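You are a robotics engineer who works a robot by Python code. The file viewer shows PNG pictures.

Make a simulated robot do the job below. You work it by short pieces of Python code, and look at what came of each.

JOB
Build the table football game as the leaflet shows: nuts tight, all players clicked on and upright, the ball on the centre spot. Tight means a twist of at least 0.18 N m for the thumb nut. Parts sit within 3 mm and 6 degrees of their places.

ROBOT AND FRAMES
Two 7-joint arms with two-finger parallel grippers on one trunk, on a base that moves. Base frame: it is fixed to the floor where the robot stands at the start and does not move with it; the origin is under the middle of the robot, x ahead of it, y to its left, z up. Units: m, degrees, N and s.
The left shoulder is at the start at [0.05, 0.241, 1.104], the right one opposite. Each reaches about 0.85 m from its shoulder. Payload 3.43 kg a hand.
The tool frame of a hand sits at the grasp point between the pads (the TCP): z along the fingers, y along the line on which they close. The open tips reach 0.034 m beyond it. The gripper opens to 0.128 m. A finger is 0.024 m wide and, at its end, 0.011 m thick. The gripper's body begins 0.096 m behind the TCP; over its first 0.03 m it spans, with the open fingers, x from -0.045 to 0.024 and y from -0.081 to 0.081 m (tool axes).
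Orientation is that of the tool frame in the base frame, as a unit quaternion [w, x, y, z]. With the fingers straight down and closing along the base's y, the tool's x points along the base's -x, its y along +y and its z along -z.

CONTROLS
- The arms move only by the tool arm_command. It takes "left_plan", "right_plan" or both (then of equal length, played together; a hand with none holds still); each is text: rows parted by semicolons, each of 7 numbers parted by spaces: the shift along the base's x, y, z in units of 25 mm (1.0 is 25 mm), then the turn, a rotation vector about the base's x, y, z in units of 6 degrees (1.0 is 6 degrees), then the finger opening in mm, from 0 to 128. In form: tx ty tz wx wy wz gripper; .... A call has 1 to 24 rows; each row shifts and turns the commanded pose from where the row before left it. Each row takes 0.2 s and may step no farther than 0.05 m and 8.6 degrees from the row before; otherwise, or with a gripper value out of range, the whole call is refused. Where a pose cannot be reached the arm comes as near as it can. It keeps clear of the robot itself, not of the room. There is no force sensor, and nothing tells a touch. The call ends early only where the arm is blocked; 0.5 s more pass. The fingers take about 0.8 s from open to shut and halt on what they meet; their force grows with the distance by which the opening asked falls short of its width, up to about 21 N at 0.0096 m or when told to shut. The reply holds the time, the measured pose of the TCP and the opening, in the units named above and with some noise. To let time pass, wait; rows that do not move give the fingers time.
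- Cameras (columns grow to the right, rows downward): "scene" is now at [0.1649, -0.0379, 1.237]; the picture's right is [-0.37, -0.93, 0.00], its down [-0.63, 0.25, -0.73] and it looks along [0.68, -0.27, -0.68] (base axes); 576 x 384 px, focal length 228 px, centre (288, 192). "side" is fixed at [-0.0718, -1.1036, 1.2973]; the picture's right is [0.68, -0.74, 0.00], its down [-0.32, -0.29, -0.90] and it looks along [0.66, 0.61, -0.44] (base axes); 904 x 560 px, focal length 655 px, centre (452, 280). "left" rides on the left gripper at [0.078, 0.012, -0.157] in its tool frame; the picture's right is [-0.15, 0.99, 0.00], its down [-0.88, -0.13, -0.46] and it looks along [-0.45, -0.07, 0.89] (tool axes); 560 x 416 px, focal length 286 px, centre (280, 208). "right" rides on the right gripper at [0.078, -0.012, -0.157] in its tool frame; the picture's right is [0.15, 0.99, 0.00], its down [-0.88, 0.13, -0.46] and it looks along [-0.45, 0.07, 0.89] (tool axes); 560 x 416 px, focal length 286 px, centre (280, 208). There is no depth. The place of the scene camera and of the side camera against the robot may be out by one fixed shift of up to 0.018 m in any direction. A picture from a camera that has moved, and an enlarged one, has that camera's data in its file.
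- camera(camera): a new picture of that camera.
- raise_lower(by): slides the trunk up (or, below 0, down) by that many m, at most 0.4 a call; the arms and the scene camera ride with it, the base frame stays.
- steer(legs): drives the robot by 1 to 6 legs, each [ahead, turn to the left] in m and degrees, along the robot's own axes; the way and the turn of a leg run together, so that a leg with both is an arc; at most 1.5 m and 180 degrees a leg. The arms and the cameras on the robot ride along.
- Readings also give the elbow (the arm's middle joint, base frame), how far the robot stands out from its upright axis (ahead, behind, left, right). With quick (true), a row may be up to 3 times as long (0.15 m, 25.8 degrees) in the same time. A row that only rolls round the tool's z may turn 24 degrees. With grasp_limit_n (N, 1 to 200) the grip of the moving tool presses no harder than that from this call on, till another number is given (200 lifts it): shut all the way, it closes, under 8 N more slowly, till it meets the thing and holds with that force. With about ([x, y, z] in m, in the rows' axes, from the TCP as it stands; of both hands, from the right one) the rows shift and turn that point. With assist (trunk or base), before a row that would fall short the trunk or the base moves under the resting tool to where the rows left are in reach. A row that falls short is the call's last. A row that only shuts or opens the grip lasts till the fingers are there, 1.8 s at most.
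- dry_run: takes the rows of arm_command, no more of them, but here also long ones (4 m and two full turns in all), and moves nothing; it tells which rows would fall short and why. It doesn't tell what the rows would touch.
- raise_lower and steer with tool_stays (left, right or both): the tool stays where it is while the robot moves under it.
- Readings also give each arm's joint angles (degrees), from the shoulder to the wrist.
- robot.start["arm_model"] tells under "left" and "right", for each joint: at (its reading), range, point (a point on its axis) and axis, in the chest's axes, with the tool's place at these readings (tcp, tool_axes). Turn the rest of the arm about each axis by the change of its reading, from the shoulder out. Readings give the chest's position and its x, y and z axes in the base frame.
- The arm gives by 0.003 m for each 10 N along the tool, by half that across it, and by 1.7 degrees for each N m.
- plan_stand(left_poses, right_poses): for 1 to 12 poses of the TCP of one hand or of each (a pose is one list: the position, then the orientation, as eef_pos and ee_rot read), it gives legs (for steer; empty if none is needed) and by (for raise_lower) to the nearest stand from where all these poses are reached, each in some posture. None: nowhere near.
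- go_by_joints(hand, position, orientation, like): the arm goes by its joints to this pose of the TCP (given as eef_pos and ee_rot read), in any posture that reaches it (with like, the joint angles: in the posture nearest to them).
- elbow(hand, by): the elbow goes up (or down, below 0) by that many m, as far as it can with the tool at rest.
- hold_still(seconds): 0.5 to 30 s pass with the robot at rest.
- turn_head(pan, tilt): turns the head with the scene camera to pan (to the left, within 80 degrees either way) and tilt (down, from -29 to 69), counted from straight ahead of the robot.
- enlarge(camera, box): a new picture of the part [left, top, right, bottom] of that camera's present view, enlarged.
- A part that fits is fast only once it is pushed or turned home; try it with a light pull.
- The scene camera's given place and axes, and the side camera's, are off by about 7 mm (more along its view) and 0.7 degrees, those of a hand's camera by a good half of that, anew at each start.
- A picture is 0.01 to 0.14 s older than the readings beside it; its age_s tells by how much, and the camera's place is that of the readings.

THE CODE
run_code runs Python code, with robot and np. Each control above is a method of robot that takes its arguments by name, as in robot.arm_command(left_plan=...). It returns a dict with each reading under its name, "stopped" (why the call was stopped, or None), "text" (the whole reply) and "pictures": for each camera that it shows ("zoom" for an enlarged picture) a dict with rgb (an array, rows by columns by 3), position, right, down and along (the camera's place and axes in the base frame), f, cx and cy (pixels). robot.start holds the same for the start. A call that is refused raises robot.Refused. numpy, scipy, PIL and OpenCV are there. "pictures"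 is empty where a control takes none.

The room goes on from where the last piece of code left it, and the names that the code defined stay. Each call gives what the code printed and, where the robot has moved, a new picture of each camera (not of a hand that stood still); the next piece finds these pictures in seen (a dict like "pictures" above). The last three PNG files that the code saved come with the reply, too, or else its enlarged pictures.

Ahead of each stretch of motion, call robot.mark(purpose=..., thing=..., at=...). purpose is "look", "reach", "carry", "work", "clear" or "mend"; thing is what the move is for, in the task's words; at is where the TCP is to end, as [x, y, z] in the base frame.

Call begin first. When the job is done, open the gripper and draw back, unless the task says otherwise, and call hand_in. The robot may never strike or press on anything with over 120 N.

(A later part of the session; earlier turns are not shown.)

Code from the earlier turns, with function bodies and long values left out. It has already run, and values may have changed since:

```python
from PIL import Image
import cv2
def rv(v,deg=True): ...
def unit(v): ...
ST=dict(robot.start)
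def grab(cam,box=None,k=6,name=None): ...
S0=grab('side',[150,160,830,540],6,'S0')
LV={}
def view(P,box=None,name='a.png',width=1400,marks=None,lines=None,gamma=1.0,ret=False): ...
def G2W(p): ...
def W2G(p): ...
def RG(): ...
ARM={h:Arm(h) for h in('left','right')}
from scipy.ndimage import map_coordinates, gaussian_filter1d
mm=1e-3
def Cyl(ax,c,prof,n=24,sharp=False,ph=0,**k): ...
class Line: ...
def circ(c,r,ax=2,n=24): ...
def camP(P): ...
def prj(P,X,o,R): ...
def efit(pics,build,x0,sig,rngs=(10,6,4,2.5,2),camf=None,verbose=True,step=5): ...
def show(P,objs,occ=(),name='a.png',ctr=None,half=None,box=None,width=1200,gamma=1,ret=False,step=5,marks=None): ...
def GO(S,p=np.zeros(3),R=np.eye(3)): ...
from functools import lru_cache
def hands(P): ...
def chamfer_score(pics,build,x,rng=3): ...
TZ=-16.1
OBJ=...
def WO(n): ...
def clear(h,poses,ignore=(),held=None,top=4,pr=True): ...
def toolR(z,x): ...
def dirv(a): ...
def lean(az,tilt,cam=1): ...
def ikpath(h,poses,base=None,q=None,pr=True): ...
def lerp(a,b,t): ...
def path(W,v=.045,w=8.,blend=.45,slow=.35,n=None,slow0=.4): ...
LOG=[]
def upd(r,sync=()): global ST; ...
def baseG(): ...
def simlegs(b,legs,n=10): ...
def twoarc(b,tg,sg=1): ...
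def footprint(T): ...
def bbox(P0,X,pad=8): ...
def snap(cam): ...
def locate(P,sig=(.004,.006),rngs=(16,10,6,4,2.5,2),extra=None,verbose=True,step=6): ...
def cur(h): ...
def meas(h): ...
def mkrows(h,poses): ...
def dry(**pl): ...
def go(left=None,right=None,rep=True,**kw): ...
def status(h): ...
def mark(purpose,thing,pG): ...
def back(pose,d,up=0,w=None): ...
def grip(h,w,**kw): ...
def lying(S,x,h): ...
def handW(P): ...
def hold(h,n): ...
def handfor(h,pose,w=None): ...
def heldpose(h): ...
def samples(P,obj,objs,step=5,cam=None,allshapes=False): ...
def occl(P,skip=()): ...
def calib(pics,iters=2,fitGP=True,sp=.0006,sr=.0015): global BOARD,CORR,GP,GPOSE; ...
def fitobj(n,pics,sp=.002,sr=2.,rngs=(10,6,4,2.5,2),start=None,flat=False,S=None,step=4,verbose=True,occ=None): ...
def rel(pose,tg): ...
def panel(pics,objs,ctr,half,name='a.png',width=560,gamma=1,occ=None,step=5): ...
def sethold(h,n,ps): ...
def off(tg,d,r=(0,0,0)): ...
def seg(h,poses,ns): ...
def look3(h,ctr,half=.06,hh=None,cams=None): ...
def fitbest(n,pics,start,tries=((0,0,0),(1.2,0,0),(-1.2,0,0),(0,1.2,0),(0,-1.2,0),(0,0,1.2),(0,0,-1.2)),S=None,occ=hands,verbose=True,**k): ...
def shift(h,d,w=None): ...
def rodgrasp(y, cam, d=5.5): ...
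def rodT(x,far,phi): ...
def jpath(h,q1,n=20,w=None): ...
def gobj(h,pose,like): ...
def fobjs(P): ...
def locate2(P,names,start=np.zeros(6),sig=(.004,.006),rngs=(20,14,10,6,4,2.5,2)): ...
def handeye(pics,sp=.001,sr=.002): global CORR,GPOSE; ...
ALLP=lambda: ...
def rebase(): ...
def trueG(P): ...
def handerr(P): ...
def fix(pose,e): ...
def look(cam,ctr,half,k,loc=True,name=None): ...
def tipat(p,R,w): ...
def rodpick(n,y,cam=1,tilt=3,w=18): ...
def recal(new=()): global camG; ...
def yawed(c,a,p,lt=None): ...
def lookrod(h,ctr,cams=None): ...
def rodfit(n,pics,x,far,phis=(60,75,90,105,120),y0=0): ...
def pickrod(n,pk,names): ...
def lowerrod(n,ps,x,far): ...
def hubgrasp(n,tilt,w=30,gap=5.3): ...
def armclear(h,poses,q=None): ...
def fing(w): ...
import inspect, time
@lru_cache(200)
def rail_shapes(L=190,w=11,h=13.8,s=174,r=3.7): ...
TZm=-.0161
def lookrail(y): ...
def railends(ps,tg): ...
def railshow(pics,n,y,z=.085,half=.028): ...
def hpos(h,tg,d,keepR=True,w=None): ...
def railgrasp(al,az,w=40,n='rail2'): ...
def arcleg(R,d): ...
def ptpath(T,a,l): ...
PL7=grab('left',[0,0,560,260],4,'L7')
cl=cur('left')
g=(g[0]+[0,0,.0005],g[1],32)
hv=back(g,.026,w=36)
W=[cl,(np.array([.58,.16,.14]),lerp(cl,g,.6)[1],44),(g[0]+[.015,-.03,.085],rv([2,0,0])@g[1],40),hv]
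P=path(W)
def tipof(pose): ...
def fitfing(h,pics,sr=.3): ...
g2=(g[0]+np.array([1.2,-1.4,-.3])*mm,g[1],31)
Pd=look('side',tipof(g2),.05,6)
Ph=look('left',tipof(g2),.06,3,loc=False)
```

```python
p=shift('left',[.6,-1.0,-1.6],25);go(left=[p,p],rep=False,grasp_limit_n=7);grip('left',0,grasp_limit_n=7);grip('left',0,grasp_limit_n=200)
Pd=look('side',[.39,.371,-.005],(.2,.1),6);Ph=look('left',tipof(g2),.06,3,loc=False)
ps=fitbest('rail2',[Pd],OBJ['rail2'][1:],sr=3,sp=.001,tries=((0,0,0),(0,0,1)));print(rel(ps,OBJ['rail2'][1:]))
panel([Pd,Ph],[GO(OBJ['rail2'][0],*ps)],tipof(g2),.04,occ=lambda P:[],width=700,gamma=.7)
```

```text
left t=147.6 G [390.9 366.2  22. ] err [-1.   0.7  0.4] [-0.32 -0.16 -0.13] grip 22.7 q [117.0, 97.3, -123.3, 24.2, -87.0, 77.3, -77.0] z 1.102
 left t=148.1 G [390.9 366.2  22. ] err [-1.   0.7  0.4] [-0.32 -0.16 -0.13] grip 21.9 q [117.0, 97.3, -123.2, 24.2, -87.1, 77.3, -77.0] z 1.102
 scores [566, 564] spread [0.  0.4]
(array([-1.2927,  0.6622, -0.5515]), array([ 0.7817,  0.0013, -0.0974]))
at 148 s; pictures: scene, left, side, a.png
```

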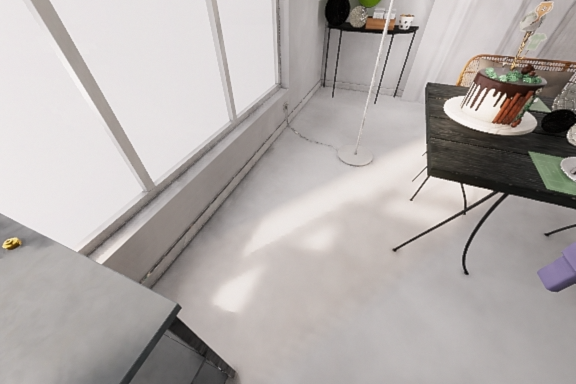

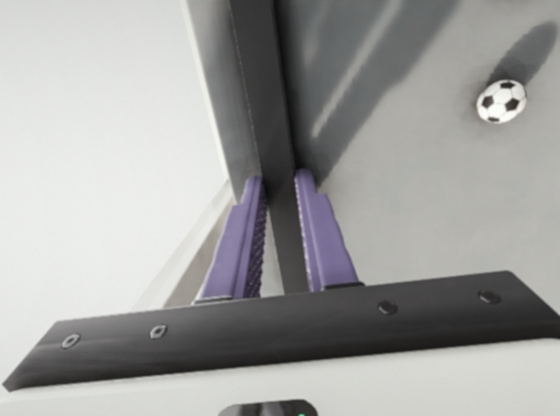

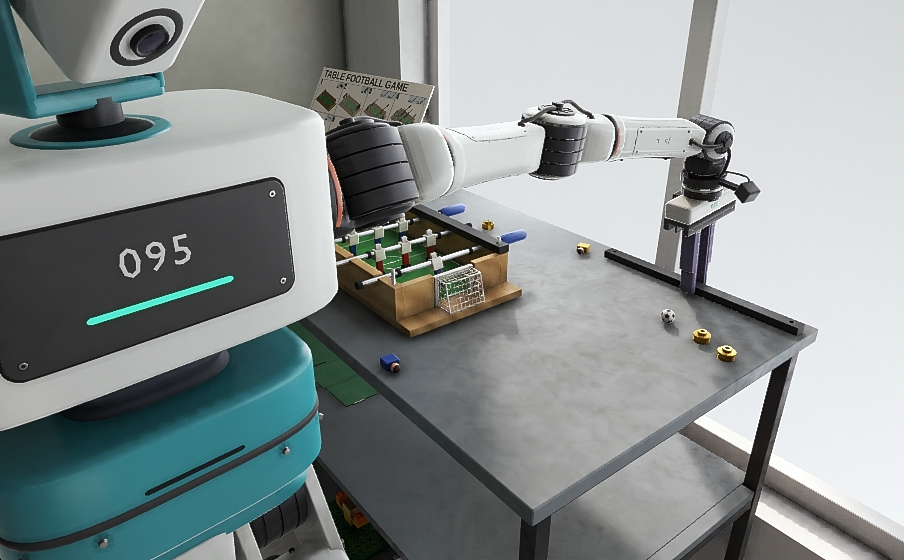

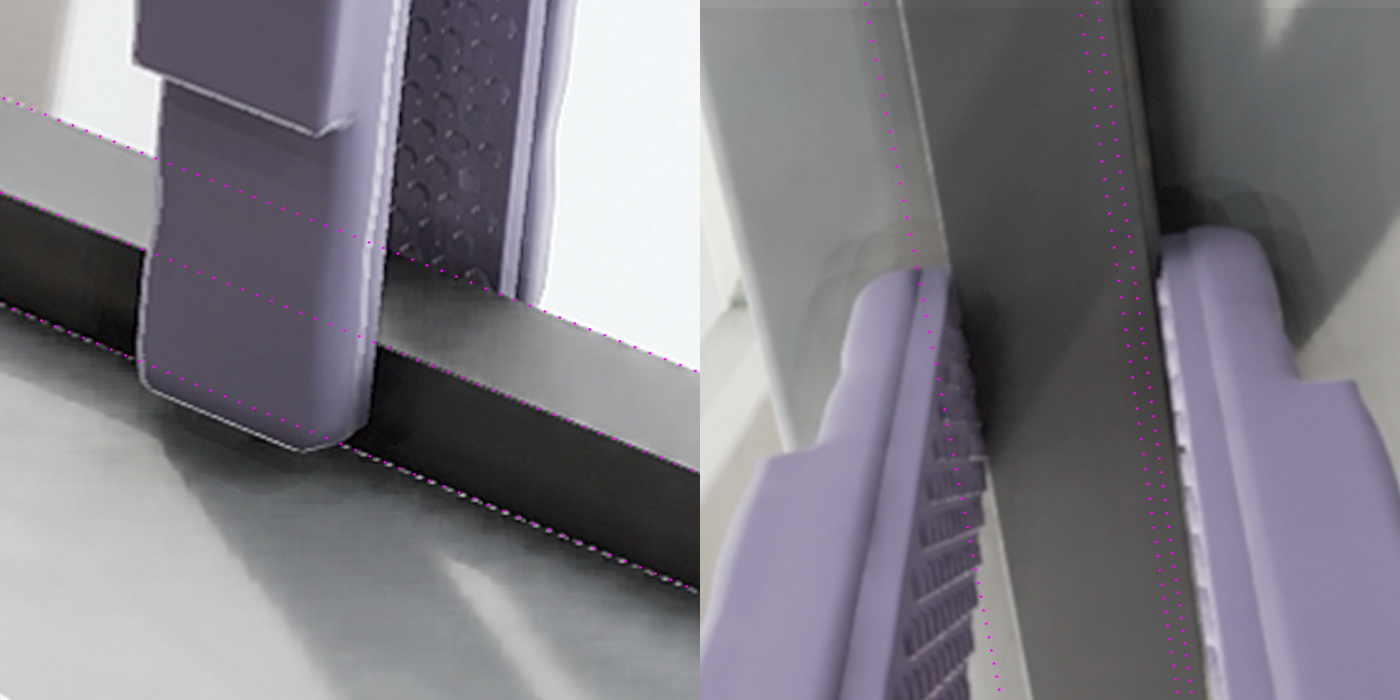

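```python
OBJ['rail2'][1:]=[np.array([.3907,.3712,-.0161]),rv([1,0,0])];hold('left','rail2')
b=baseG();legs=[[-.175,0],[-.131,85.3]];T=simlegs(b,legs);print(T[-1],footprint(T))
bf=(100,-472,90)
def rebaseP(pose,b0,b1):
    Rz=rv([0,0,b1[2]-b0[2]]);return (Rz@(pose[0]-[b0[0]*mm,b0[1]*mm,0])+[b1[0]*mm,b1[1]*mm,0],Rz@pose[1],*pose[2:])
tgN=(np.array([0,-.107,.055]),np.eye(3))
hN=handfor('left',off(tgN,[-10,0,65]));hB=rebaseP(hN,bf,b);print(hB[0])
c=cur('left');W=[c,(c[0]+[0,-.018,.05],c[1],0),(c[0]+[.07,-.17,.125],rv([0,0,-10])@c[1],0),(np.array([.64,-.08,hB[0][2]]),rv([0,0,-48])@c[1],0),hB]
P=path(W,v=.042,w=7);print(len(P));clear('left',P,ignore=('table',));Q,E=ikpath('left',P);dry(left=P)
mark('carry','second rail',hB[0]);go(left=P[:4])
Pd=look('side',heldpose('left')[0],(.2,.1),6)
ps=fitbest('rail2',[Pd],heldpose('left'),sr=3,sp=.001,tries=((0,0,0),(0,0,1),(0,0,-2)));print(rel(ps,heldpose('left')))
show(Pd,[GO(OBJ['rail2'][0],*ps)],[],name='a.png',width=1100)
```

```text
[  98.9546 -613.2579   90.045 ] (np.float64(-254.97273714907186), np.float64(-214.54816114460948))
[ 0.7039 -0.3727  0.1578]
22
 clear left ['held-yellow 31@0']
 ik left maxerr 0.0@14 end [ 94.  35. -76. 123. -85. 101.  -1.] min j4 36 j7 -71..1 j6 82..111
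 dry: every row is in reach
 left t=150.1 G [428.8 265.7 113.2] err [-1.1  0.7  0.9] [-0.13  0.05 -0.08] grip 21.9 q [110.1, 116.9, -88.7, 76.2, -108.4, 100.5, -54.1] z 1.106
 scores [613, 611, 610] spread [0.  0.7 1.1]
(array([-0.7709,  1.0041, -0.1978]), array([0.8557, 0.0306, 0.0039]))
at 150 s; pictures: scene, left, side, a.png
```

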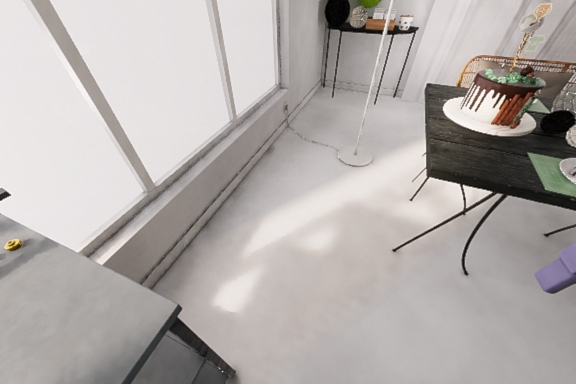

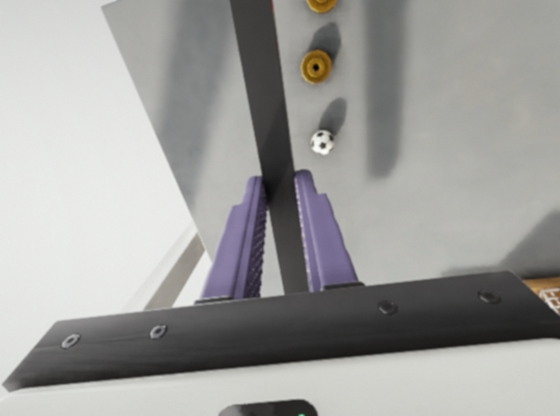

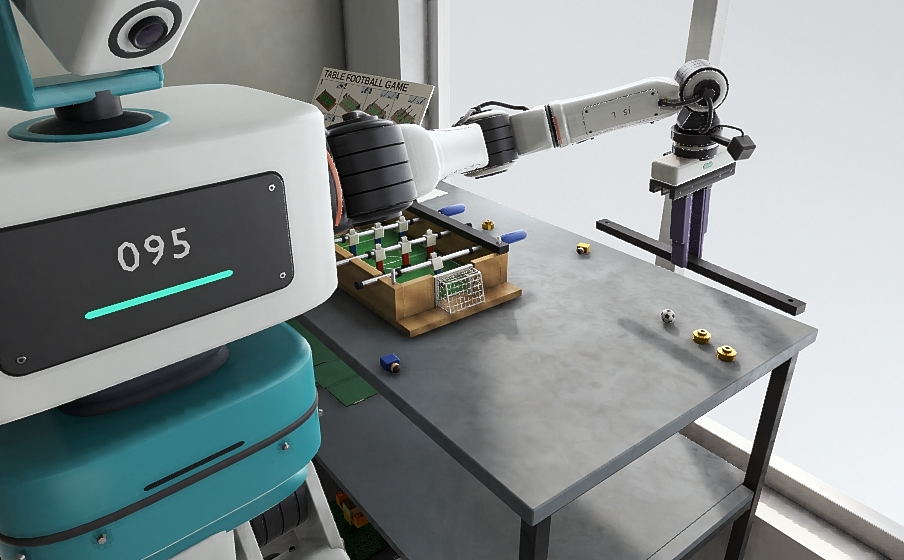

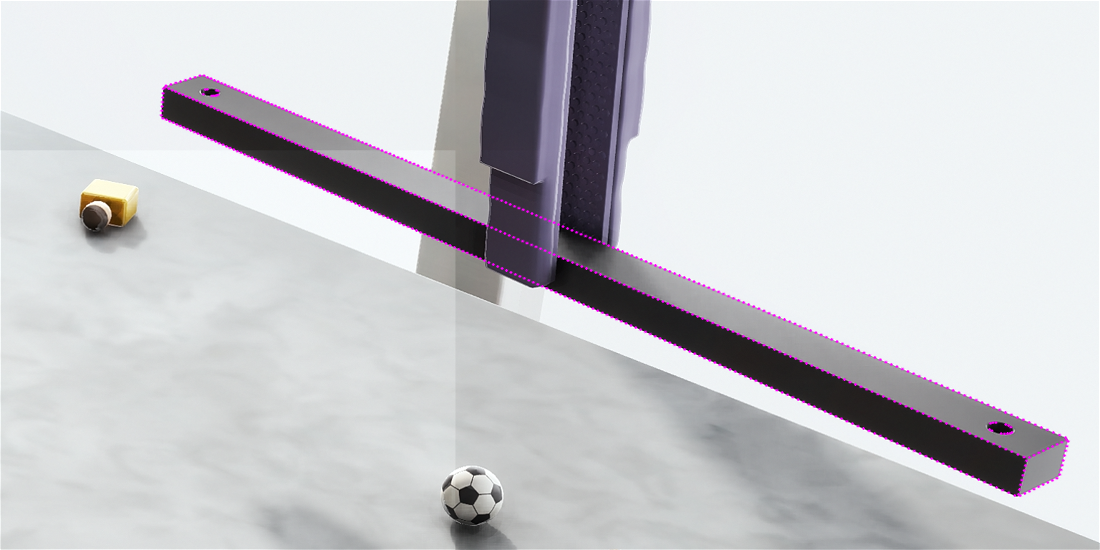

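```python
PL8=grab('left',[260,0,400,180],6,'L8')
P=path([cur('left')]+W[2:] if 0 else [cur('left'),W[3],hB],v=.042,w=7);clear('left',P,ignore=('table',));go(left=P)
mark('carry','second rail',hN[0])
r=robot.steer(legs=[[-.175,0],[-.131,85.3]]);upd(r,('left','right'));print(baseG());status('left');status('right')
view(PL8,None,'a.png',600)
```

```text
clear left []
 left t=154.4 G [ 704.3 -371.2  159.3] err [0.4 1.5 1.5] [-0.06  0.18  0.14] grip 21.9 q [99.0, 36.1, -83.4, 123.9, -83.7, 95.5, -1.6] z 1.110
(np.float64(100.08712519083718), np.float64(-614.6845750904557), np.float64(91.17478159726406))
 left t=159.5 G [ -16.6 -258.3  158.1] err [0. 0. 0.] [0. 0. 0.] grip 21.9 q [99.0, 36.1, -83.4, 123.9, -83.7, 95.5, -1.5] z 1.113
 right t=159.5 G [ 336.  -225.   190.9] err [0. 0. 0.] [0. 0. 0.] grip 44.4 q [115.1, 57.1, -97.8, 116.8, -71.7, 96.0, 54.7] z 1.113
at 159 s; pictures: scene, right, left, side, a.png
```

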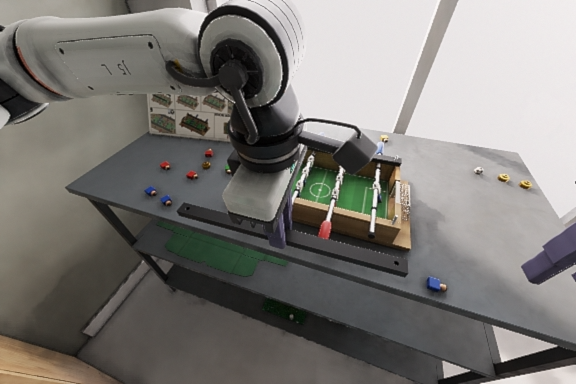

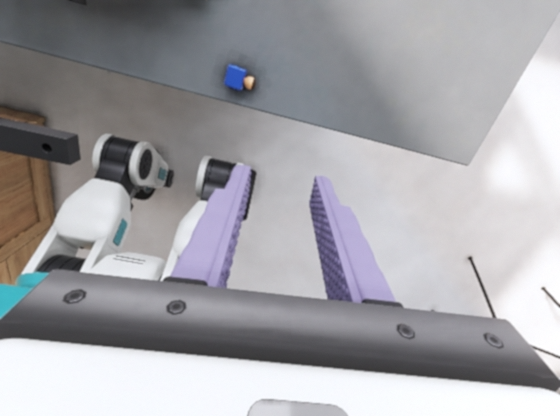

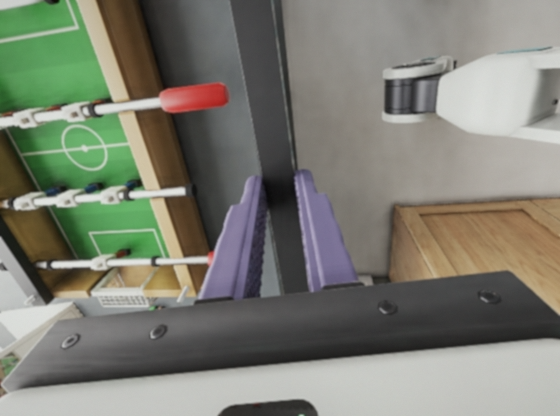

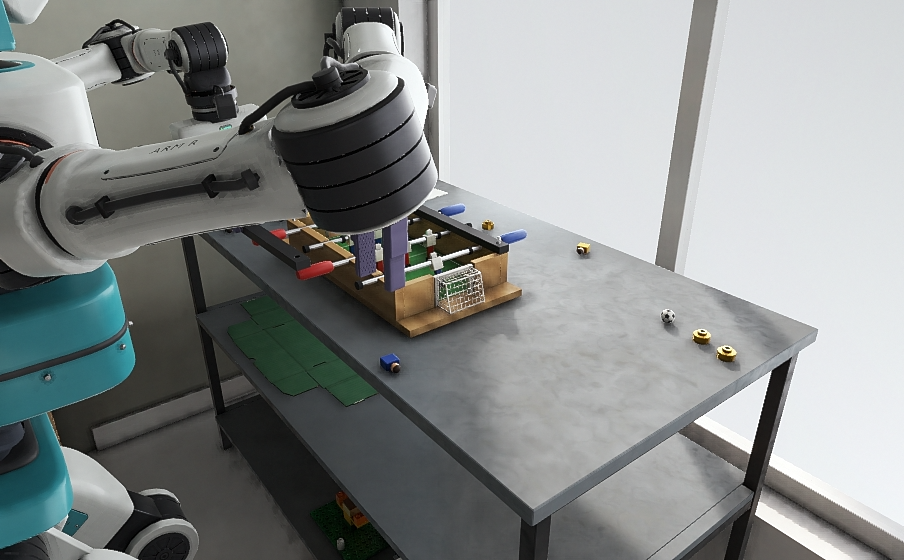

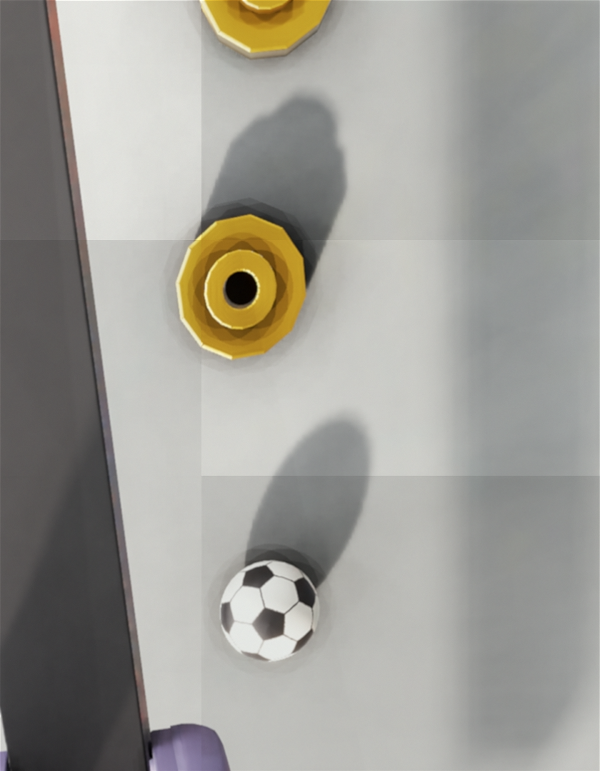

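```python
r=robot.steer(legs=[[.139,-1.2]]);upd(r,('left','right'));print(baseG());status('left');status('right')
```

```text
STOPPED: stopped in leg 1: the robot was blocked; the commanded pose is now the measured one
t: 162.8
left_eef_pos: [0.5373, -0.2556, 0.9552]
left_ee_rot: [0.036, -0.642, 0.765, -0.043]
left_grip_width: 0.0219
left_joint angles: [99.0, 36.1, -83.4, 123.9, -83.7, 95.5, -1.6]
left_elbow: [0.543, 0.0464, 1.1556]
right_eef_pos: [0.4996, -0.6086, 0.9875]
right_ee_rot: [0.0, 0.999, -0.046, -0.002]
right_grip_width: 0.0444
right_joint angles: [115.1, 57.1, -97.8, 116.8, -71.7, 95.9, 54.7]
right_elbow: [0.2927, -0.8231, 1.1853]
trunk travel left (down, up): [-0.283, 0.118]
robot x, y, heading: [0.1629, -0.2987, -10.3]
stands out: [0.485, 0.28, 0.468, 0.554]
chest position: [0.1635, -0.3015, 1.111]
chest axes: [[0.9843, -0.1764, -0.0003], [0.1764, 0.9843, 0.0], [0.0003, 0.0, 1.0]]
head pan, tilt: [18.0, 44.9]
stopped in leg 1: the robot was blocked; the commanded pose is now the measured one
(np.float64(98.78869794798452), np.float64(-493.8739212279134), np.float64(90.12826645944125))
 left t=162.8 G [ -13.1 -134.3  158.7] err [0. 0. 0.] [0. 0. 0.] grip 21.9 q [99.0, 36.1, -83.4, 123.9, -83.7, 95.5, -1.6] z 1.111
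 right t=162.8 G [ 340.9 -108.3  191. ] err [0. 0. 0.] [0. 0. 0.] grip 44.4 q [115.1, 57.1, -97.8, 116.8, -71.7, 95.9, 54.7] z 1.111
at 163 s; pictures: scene, right, left, side
```

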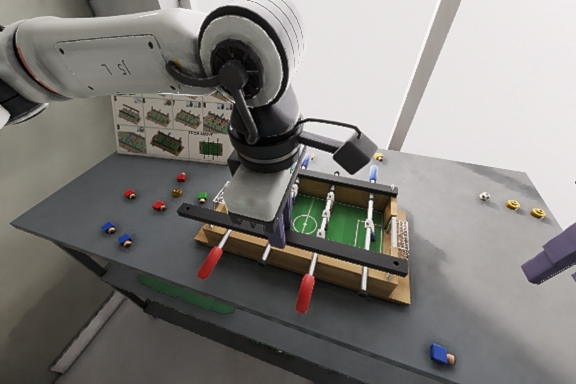

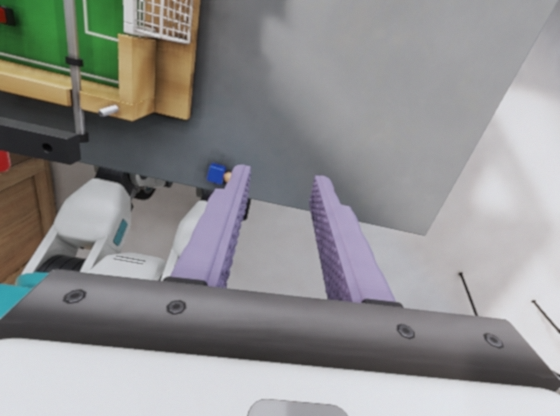

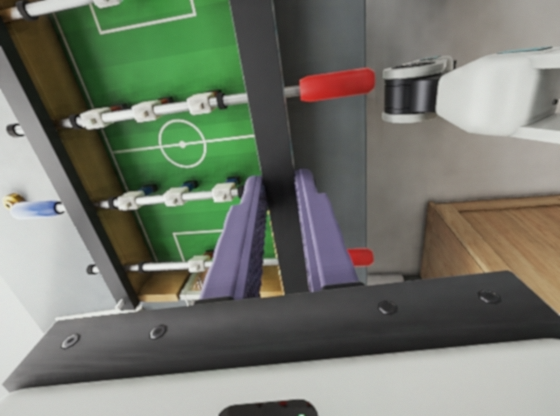

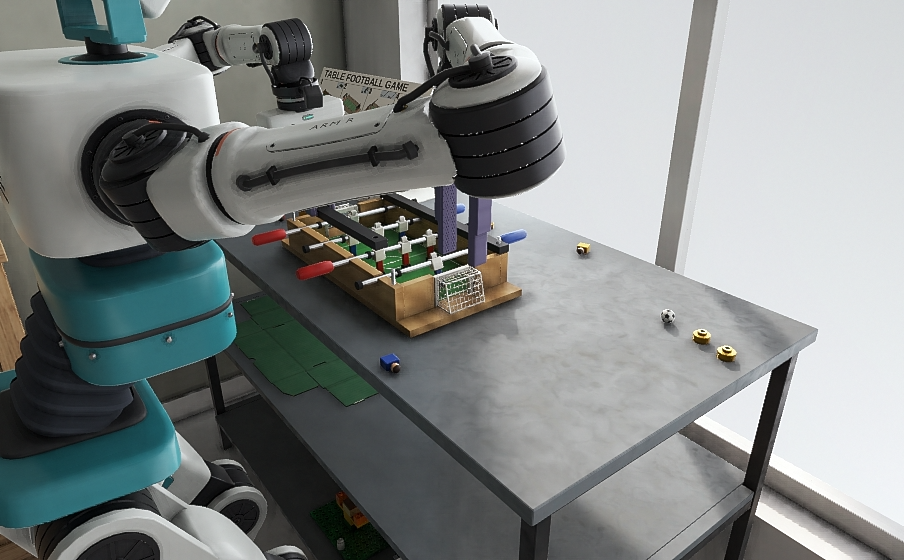

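```python
for L in LOG:
    if L.get('stopped'): print(L['t'],L['stopped'],L.get('robot x, y, heading'),(W2G(L['chest position'])*1e3).round())
Pd=grab('side',[240,170,560,360],6);Pd['d']=S0['d'].copy();occl(Pd)
b=lambda x,P:([GO(OBJ['board'][0],np.r_[x[:2]*mm,0],rv([0,0,x[2]]))],occl(P))
print('board shift',efit([Pd],b,np.zeros(3),[3,3,1],verbose=False))
A=grab('side',[60,280,420,560],3);Bq=grab('left',[340,20,560,200],4);C=grab('right',[40,140,280,290],4)
ims=[cv2.resize(view(P,None,ret=True,gamma=.55),(620,480)) for P in(A,Bq,C)];Image.fromarray(np.hstack(ims)).save('a.png')
```

```text
6.7 stopped in leg 2: the robot was blocked (the scanner: something stands in the base's way); the commanded pose is now the measured one [0.2136, -0.0745, -15.9] [-134. -484.  307.]
162.8 stopped in leg 1: the robot was blocked; the commanded pose is now the measured one [0.1629, -0.2987, -10.3] [  99. -494.  314.]
board shift [ 0.0782 -0.0386 -0.001 ]
at 163 s; pictures: a.png
```

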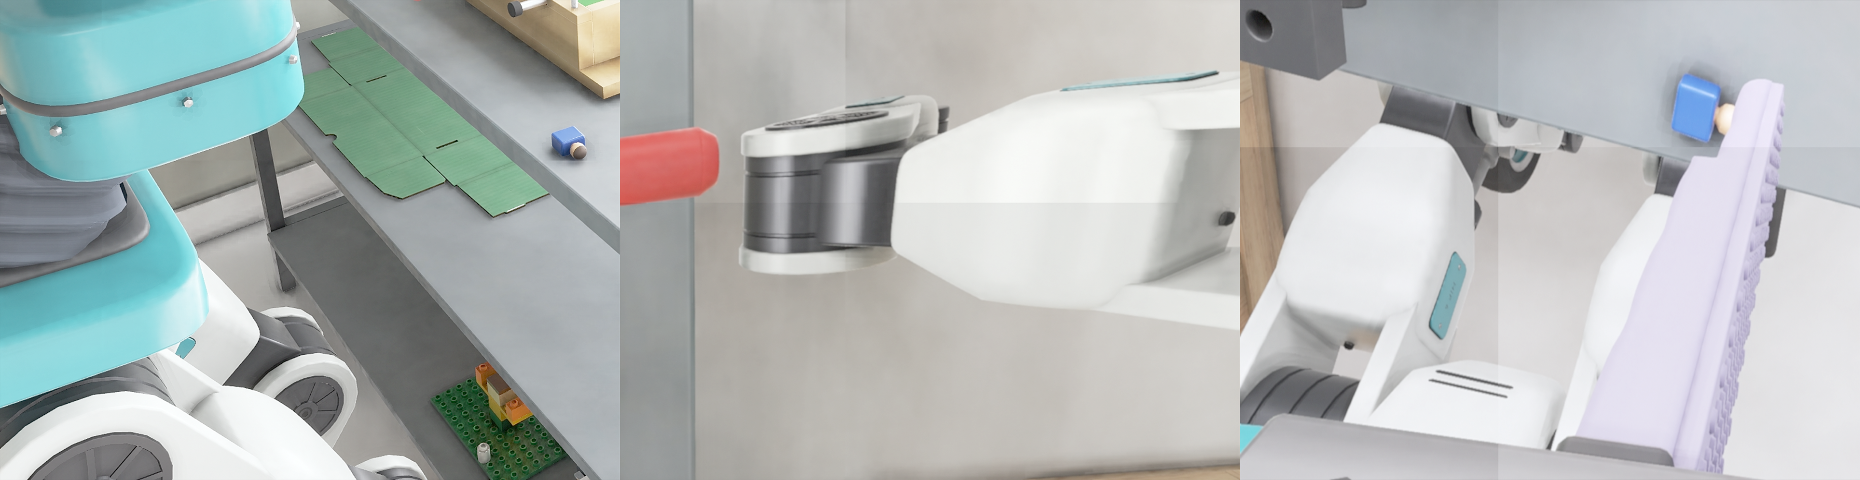

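```python
view(A,None,'a.png',1200,gamma=.55);view(Bq,None,'b.png',1000,gamma=.7)
print([ (np.round(c.V.min(0)*1e3),np.round(c.V.max(0)*1e3)) for c in OBJ['table'][0]] if hasattr(OBJ['table'][0][0],'V') else vars(OBJ['table'][0][0]).keys())
```

```text
[(array([-700., -203.,  -42.]), array([590., 400., -16.]))]
at 163 s; pictures: a.png, b.png
```

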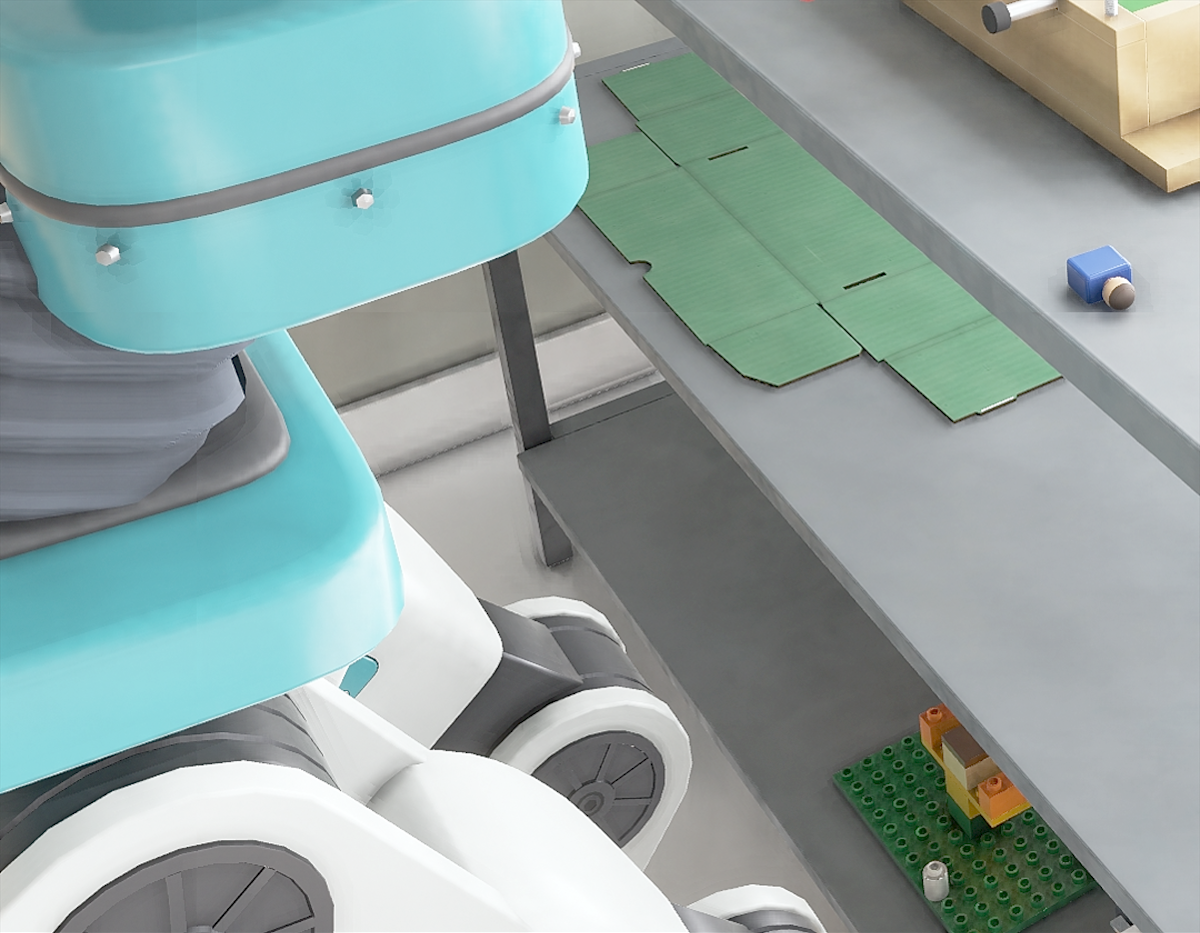

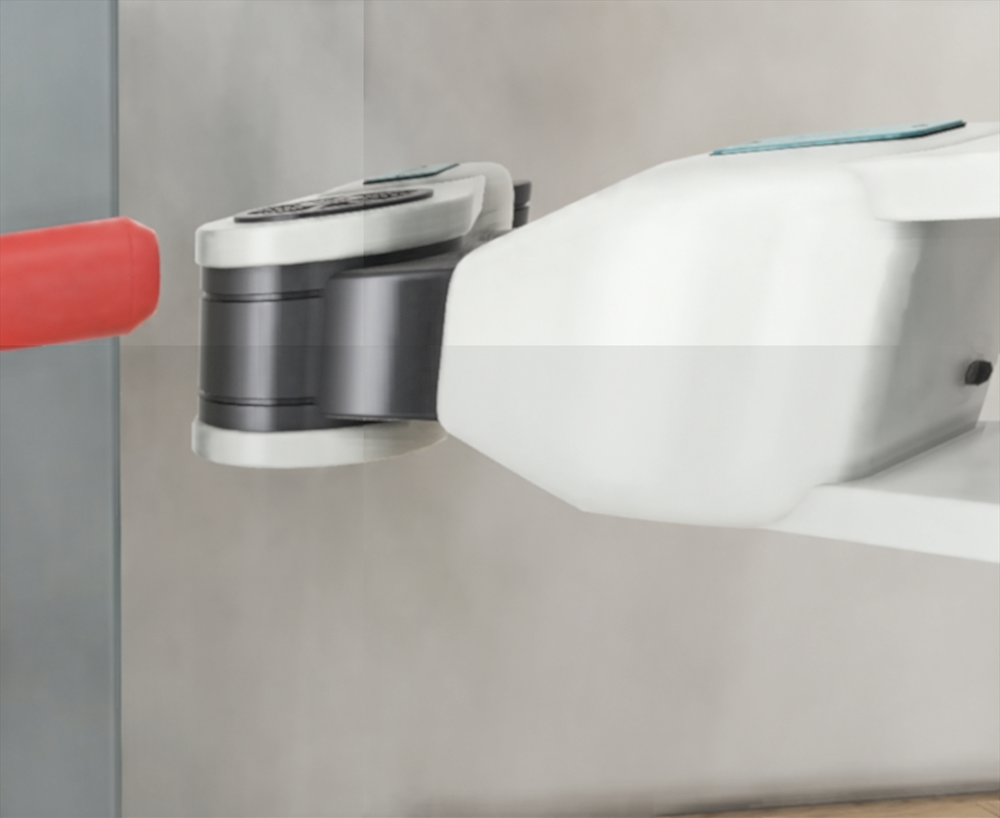

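```python
def rayG(name,u,v):
    P,x0,y0,s=LV[name];o,R=camP(P);d=R@np.array([(x0+u/s-P['cx'])/P['f'],(y0+v/s-P['cy'])/P['f'],1]);return W2G(o),unit(RG().T@d)
def hit(r,ax,val): o,d=r;return ((o+d*(val*mm-o[ax])/d[ax])*1e3).round(1)
def tri2(*rs):
    A=sum(np.eye(3)-np.outer(d,d) for o,d in rs);b=sum((np.eye(3)-np.outer(d,d))@o for o,d in rs);X=np.linalg.solve(A,b)
    return (X*1e3).round(1),[round(np.linalg.norm(np.cross(X-o,d))*1e3,2) for o,d in rs]
k=tri2(rayG('a.png',592,801),rayG('b.png',338,203));print('knee hub',k)
for z in(k[0][2],): print('knee front',hit(rayG('b.png',200,340),2,z))
print('bottom shelf corner',hit(rayG('a.png',518,455),1,-203),'mid shelf',hit(rayG('a.png',700,410),1,-203),hit(rayG('a.png',1000,760),1,-203),'leg foot',hit(rayG('a.png',548,566),2,-796.5))
print('bottom shelf edge',hit(rayG('a.png',700,710),1,-203),hit(rayG('a.png',830,895),1,-203))
print('table edge',hit(rayG('b.png',118,500),2,-16))
Image.fromarray(np.zeros((8,8,3),np.uint8)).save('a.png')
```

```text
knee hub (array([  25. , -364.4, -392.9]), [np.float64(2.78), np.float64(2.78)])
knee front [ -28.8 -306.5 -392.9]
bottom shelf corner [-644.6 -203.  -649.5] mid shelf [-179.2 -203.  -330.7] [ 189.5 -203.  -332.5] leg foot [-675.2 -188.7 -796.5]
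bottom shelf edge [-273.4 -203.  -650.9] [ -67.9 -203.  -654.9]
table edge [ -11.8 -211.2  -16. ]
at 163 s; pictures: a.png
```

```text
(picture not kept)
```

```python
OBJ['rail2'][1:]=heldpose('left')
Ps2=grab('scene',[90,130,560,320],6,'C7');locate(Ps2,extra=[GO(OBJ['rail2'][0],*heldpose('left'))])
Pd2=grab('side',[470,205,750,375],6,'S7');Pd2['d']=S0['d'].copy()
PR7=None
for n in('nut1','nut2','nut3','nut4'): print(n,(OBJ[n][1]*1e3).round(1),OBJ[n][2].round(2).tolist())
show(Ps2,[WO(n) for n in OBJ if n not in('room','table','leaflet','rail2')],hands(Ps2),name='a.png',width=1800)
```

```text
locate scene shift mm [-3.6235 -1.116   0.2713] rot deg [0.0822 0.0273 0.0434] score 1266
nut1 [-367.    3.   -0.] [[0.93, 0.38, -0.0], [0.38, -0.93, 0.0], [0.0, -0.0, -1.0]]
nut2 [-56.2 282.   -0.3] [[0.95, 0.31, -0.0], [0.31, -0.95, 0.0], [-0.0, -0.0, -1.0]]
nut3 [497.6 233.2  -0.2] [[0.99, 0.15, -0.0], [0.15, -0.99, 0.0], [0.0, -0.0, -1.0]]
nut4 [547.4 218.8  -0.1] [[1.0, 0.09, -0.0], [0.09, -1.0, 0.0], [0.0, -0.0, -1.0]]
at 163 s; pictures: a.png
```

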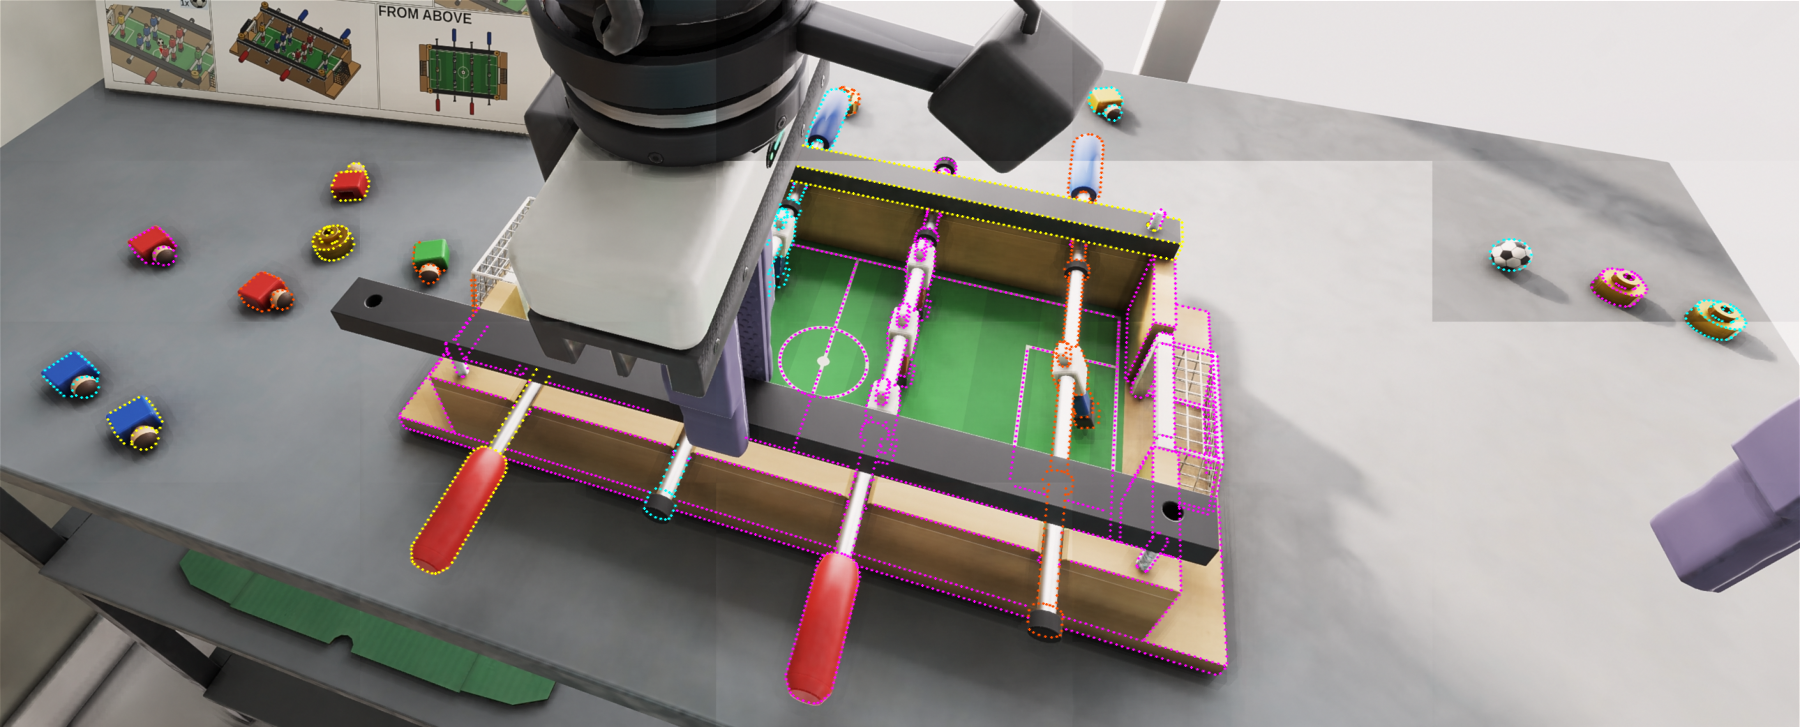

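```python
def nutphase(n,P,show_=False):
    S,p,R=OBJ[n];res=[]
    for a in range(0,30,3):
        b=lambda x,P_:([GO(S,p+np.r_[x[:2],0]*mm,rv([0,0,a])@np.diag([1.,-1,-1]))],[])
        x=efit([P],b,np.zeros(2),[4,4],rngs=(20,12,6,3,2),verbose=False,step=2);res.append((chamfer_score([P],b,x,2),a,x))
    s,a,x=max(res,key=lambda t:t[0]);print(n,P.get('name'),'best',a,x.round(1),[round(r[0]) for r in res]);return GO(S,p+np.r_[x,0]*mm,rv([0,0,a])@np.diag([1.,-1,-1]))
ims=[]
for n,P in(('nut3',PL8),('nut3',Pd2),('nut4',Pd2),('nut1',PL7),('nut2',Pd2)):
    o=nutphase(n,P);ims.append(cv2.resize(show(P,[o],[],ctr=G2W(OBJ[n][1]-[0,0,.008]),half=.02,width=360,ret=True,step=3),(360,360)))
Image.fromarray(np.hstack(ims)).save('a.png')
```

```text
nut3 L8 best 3 [ 1.5 -1.2] [149, 153, 149, 150, 152, 144, 151, 146, 145, 142]
nut3 S7 best 27 [0. 0.] [102, 101, 101, 99, 102, 102, 103, 101, 100, 103]
nut4 S7 best 24 [ 0.1 -0. ] [99, 100, 102, 103, 101, 98, 99, 105, 107, 104]
nut1 L7 best 6 [-0.9  2.5] [94, 94, 96, 94, 90, 93, 91, 94, 94, 94]
nut2 S7 best 21 [ 0.6 -0.6] [20, 21, 23, 23, 19, 21, 21, 25, 21, 24]
at 163 s; pictures: a.png
```

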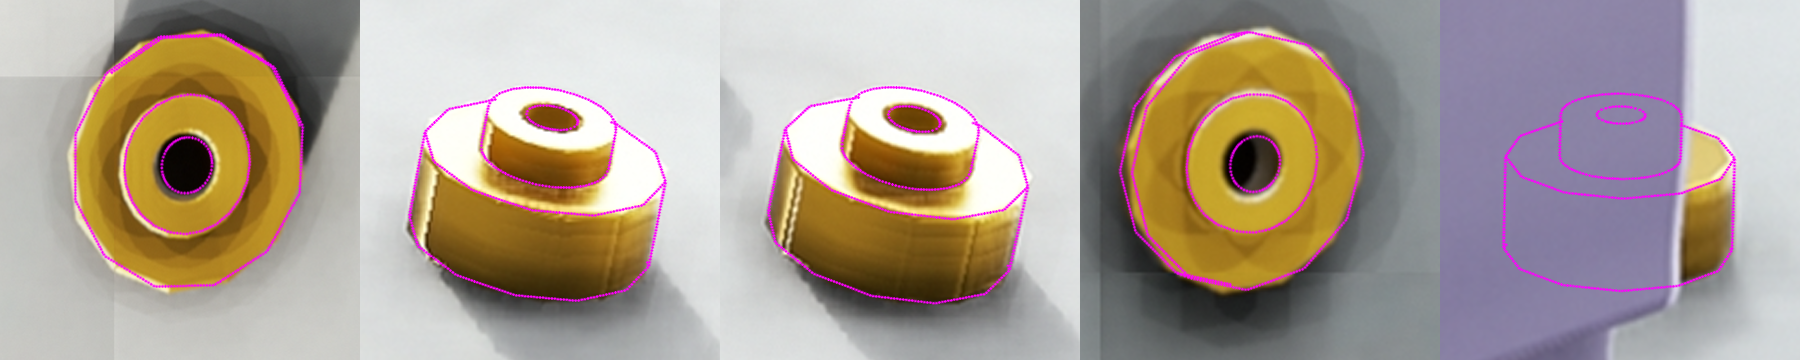

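```python
def rect(P,ps,z,half=17,ppm=12):
    """rectify plane z (mm) of frame ps"""
    u=(np.arange(2*half*ppm)+.5)/ppm-half;U,V=np.meshgrid(u,-u)
    X=ps[0]+np.stack([U,V,np.full_like(U,z)],-1)@ps[1].T*mm;uv,_=prj(P,G2W(X.reshape(-1,3)),*camP(P));uv=(uv.reshape(*U.shape,2)-.5).astype(np.float32)
    return cv2.remap(P['rgb'],uv[...,0],uv[...,1],cv2.INTER_CUBIC)
def polyfit12(im,half=17,ppm=12,arc=None):
    f=im.astype(np.float32);y=cv2.GaussianBlur(f[...,0]-f[...,2],(0,0),1.5);m=y>.45*np.percentile(y,90);ys,xs=np.nonzero(m);c=np.array([xs.mean(),ys.mean()])
    g=cv2.GaussianBlur(f,(0,0),1.2);A=np.radians(np.arange(0,360,2.));r=np.arange(10.5,15.5,.04);pts=[]
    for a in A:
        pr=np.stack([map_coordinates(g[...,k],[c[1]-r*ppm*np.sin(a),c[0]+r*ppm*np.cos(a)],order=1) for k in range(3)],-1)
        d=np.linalg.norm(np.gradient(pr,axis=0),axis=1);pk=[i for i in range(1,len(d)-1) if d[i]>=d[i-1] and d[i]>=d[i+1] and d[i]>.45*d.max()]
        pts.append(r[pk[-1]] if pk else np.nan)
    pts=np.array(pts);ok=np.isfinite(pts);M=np.stack([np.ones_like(A)]+[fn(k*A) for k in(1,2,3,12) for fn in(np.cos,np.sin)],1);w=ok*1.;pts=np.nan_to_num(pts)
    for it in range(8):
        x=np.linalg.lstsq(M*w[:,None],pts*w,rcond=None)[0];e=M@x-pts;w=ok/np.sqrt(1+(e/.15)**2)
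    return dict(r=round(x[0],2),amp=round(np.hypot(x[-2],x[-1]),3),vertex=round(np.degrees(np.arctan2(x[-1],x[-2]))/12%30,1),c=(np.array([c[0]+.5,-(c[1]+.5)])/ppm+[-half,half]+x[1:3]).round(2))
ims=[]
for n,P in(('nut3',PL8),('nut1',PL7)):
    im=rect(P,(OBJ[n][1]*[1,1,0],np.eye(3)),TZ+10.9);print(n,polyfit12(im));ims.append(im)
Image.fromarray(np.hstack(ims)).save('a.png')
```

```text
nut3 {'r': np.float64(12.66), 'amp': np.float64(0.166), 'vertex': np.float64(11.1), 'c': array([ 1.5 , -0.87])}
nut1 {'r': np.float64(13.03), 'amp': np.float64(0.161), 'vertex': np.float64(25.8), 'c': array([-1.22,  3.14])}
at 163 s; pictures: a.png
```

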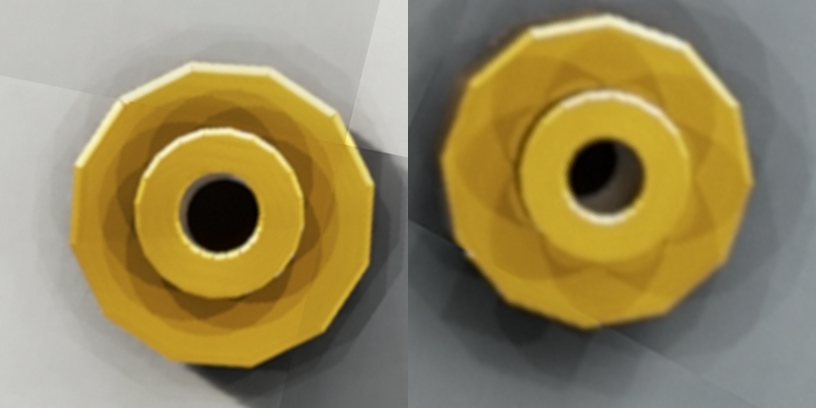

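```python
ND=dict(R=12.9,H=15.9,hc=5,rc=6.8)
@lru_cache(200)
def nut_shapes(R=12.9,H=15.9,hc=5,rc=6.8):
    return [Cyl(2,[0,0,0],[(hc,R),(H,R)],n=12,sharp=True),Cyl(2,[0,0,0],[(0,rc),(hc,rc)],sharp=False),Line(circ([0,0,0],3.1)),Line(circ([0,0,H],3.1))]
FL=np.diag([1.,-1,-1])
for n,a in(('nut1',25),('nut2',20),('nut3',10.5),('nut4',7)): OBJ[n][0]=nut_shapes(**ND);OBJ[n][2]=rv([0,0,a])@FL
def nutgrasp(n,az,th,cam=-1,w=34,h0=1.6,s0=0):
    """lowest finger corner h0 above the table at the nut's axis"""
    R=lean(az,th,cam);c=OBJ[n][1]*[1,1,0]+[0,0,TZm+h0*mm]+dirv(az)*s0*mm
    low=np.array([cam*.012,0,.034]);return (c-R@low,R,w)
def handover(A,pN,beta,th,skew=0,cam=-1):
    """A: giving hand; beta: bisector's tilt from up toward the robot; returns R of A, nut normal"""
    s=1 if A=='right' else -1;m=np.array([0,-np.sin(np.radians(beta)),np.cos(np.radians(beta))]);X=np.array([s,0,0.]);ph=np.radians((180-th)/2)
    uA=np.cos(ph+np.radians(skew))*m+np.sin(ph+np.radians(skew))*X;n=np.cos(ph-np.radians(skew))*m-np.sin(ph-np.radians(skew))*X
    return toolR(-uA,cam*n),n
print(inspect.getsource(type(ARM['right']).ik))
th=45;g=nutgrasp('nut3',-94,th);hv=back(g,.04,.02)
P=path([cur('right'),hv,g]);Q,E=ikpath('right',P);q_g=Q[-1];dry(right=P);print(np.degrees(Q[:,5]).round())
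```

```text
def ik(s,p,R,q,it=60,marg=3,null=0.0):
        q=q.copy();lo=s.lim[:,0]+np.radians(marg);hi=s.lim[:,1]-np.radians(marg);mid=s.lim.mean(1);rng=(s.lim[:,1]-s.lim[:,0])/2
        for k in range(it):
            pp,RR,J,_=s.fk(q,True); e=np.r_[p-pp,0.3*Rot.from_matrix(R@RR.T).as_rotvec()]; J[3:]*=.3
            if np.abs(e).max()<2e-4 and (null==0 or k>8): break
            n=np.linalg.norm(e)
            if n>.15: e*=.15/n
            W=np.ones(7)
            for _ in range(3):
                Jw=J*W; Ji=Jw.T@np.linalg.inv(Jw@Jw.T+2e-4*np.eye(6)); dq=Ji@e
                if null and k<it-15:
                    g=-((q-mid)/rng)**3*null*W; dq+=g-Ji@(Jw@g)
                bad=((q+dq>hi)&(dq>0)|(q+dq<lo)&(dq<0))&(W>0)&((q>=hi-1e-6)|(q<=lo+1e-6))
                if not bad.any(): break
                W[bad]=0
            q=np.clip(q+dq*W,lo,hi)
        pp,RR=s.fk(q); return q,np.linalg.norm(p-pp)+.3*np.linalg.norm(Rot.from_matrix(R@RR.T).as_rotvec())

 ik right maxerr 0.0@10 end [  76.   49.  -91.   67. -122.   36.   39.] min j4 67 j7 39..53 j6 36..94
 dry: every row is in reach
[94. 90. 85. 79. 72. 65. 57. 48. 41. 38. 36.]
at 163 s; pictures: scene, side
```

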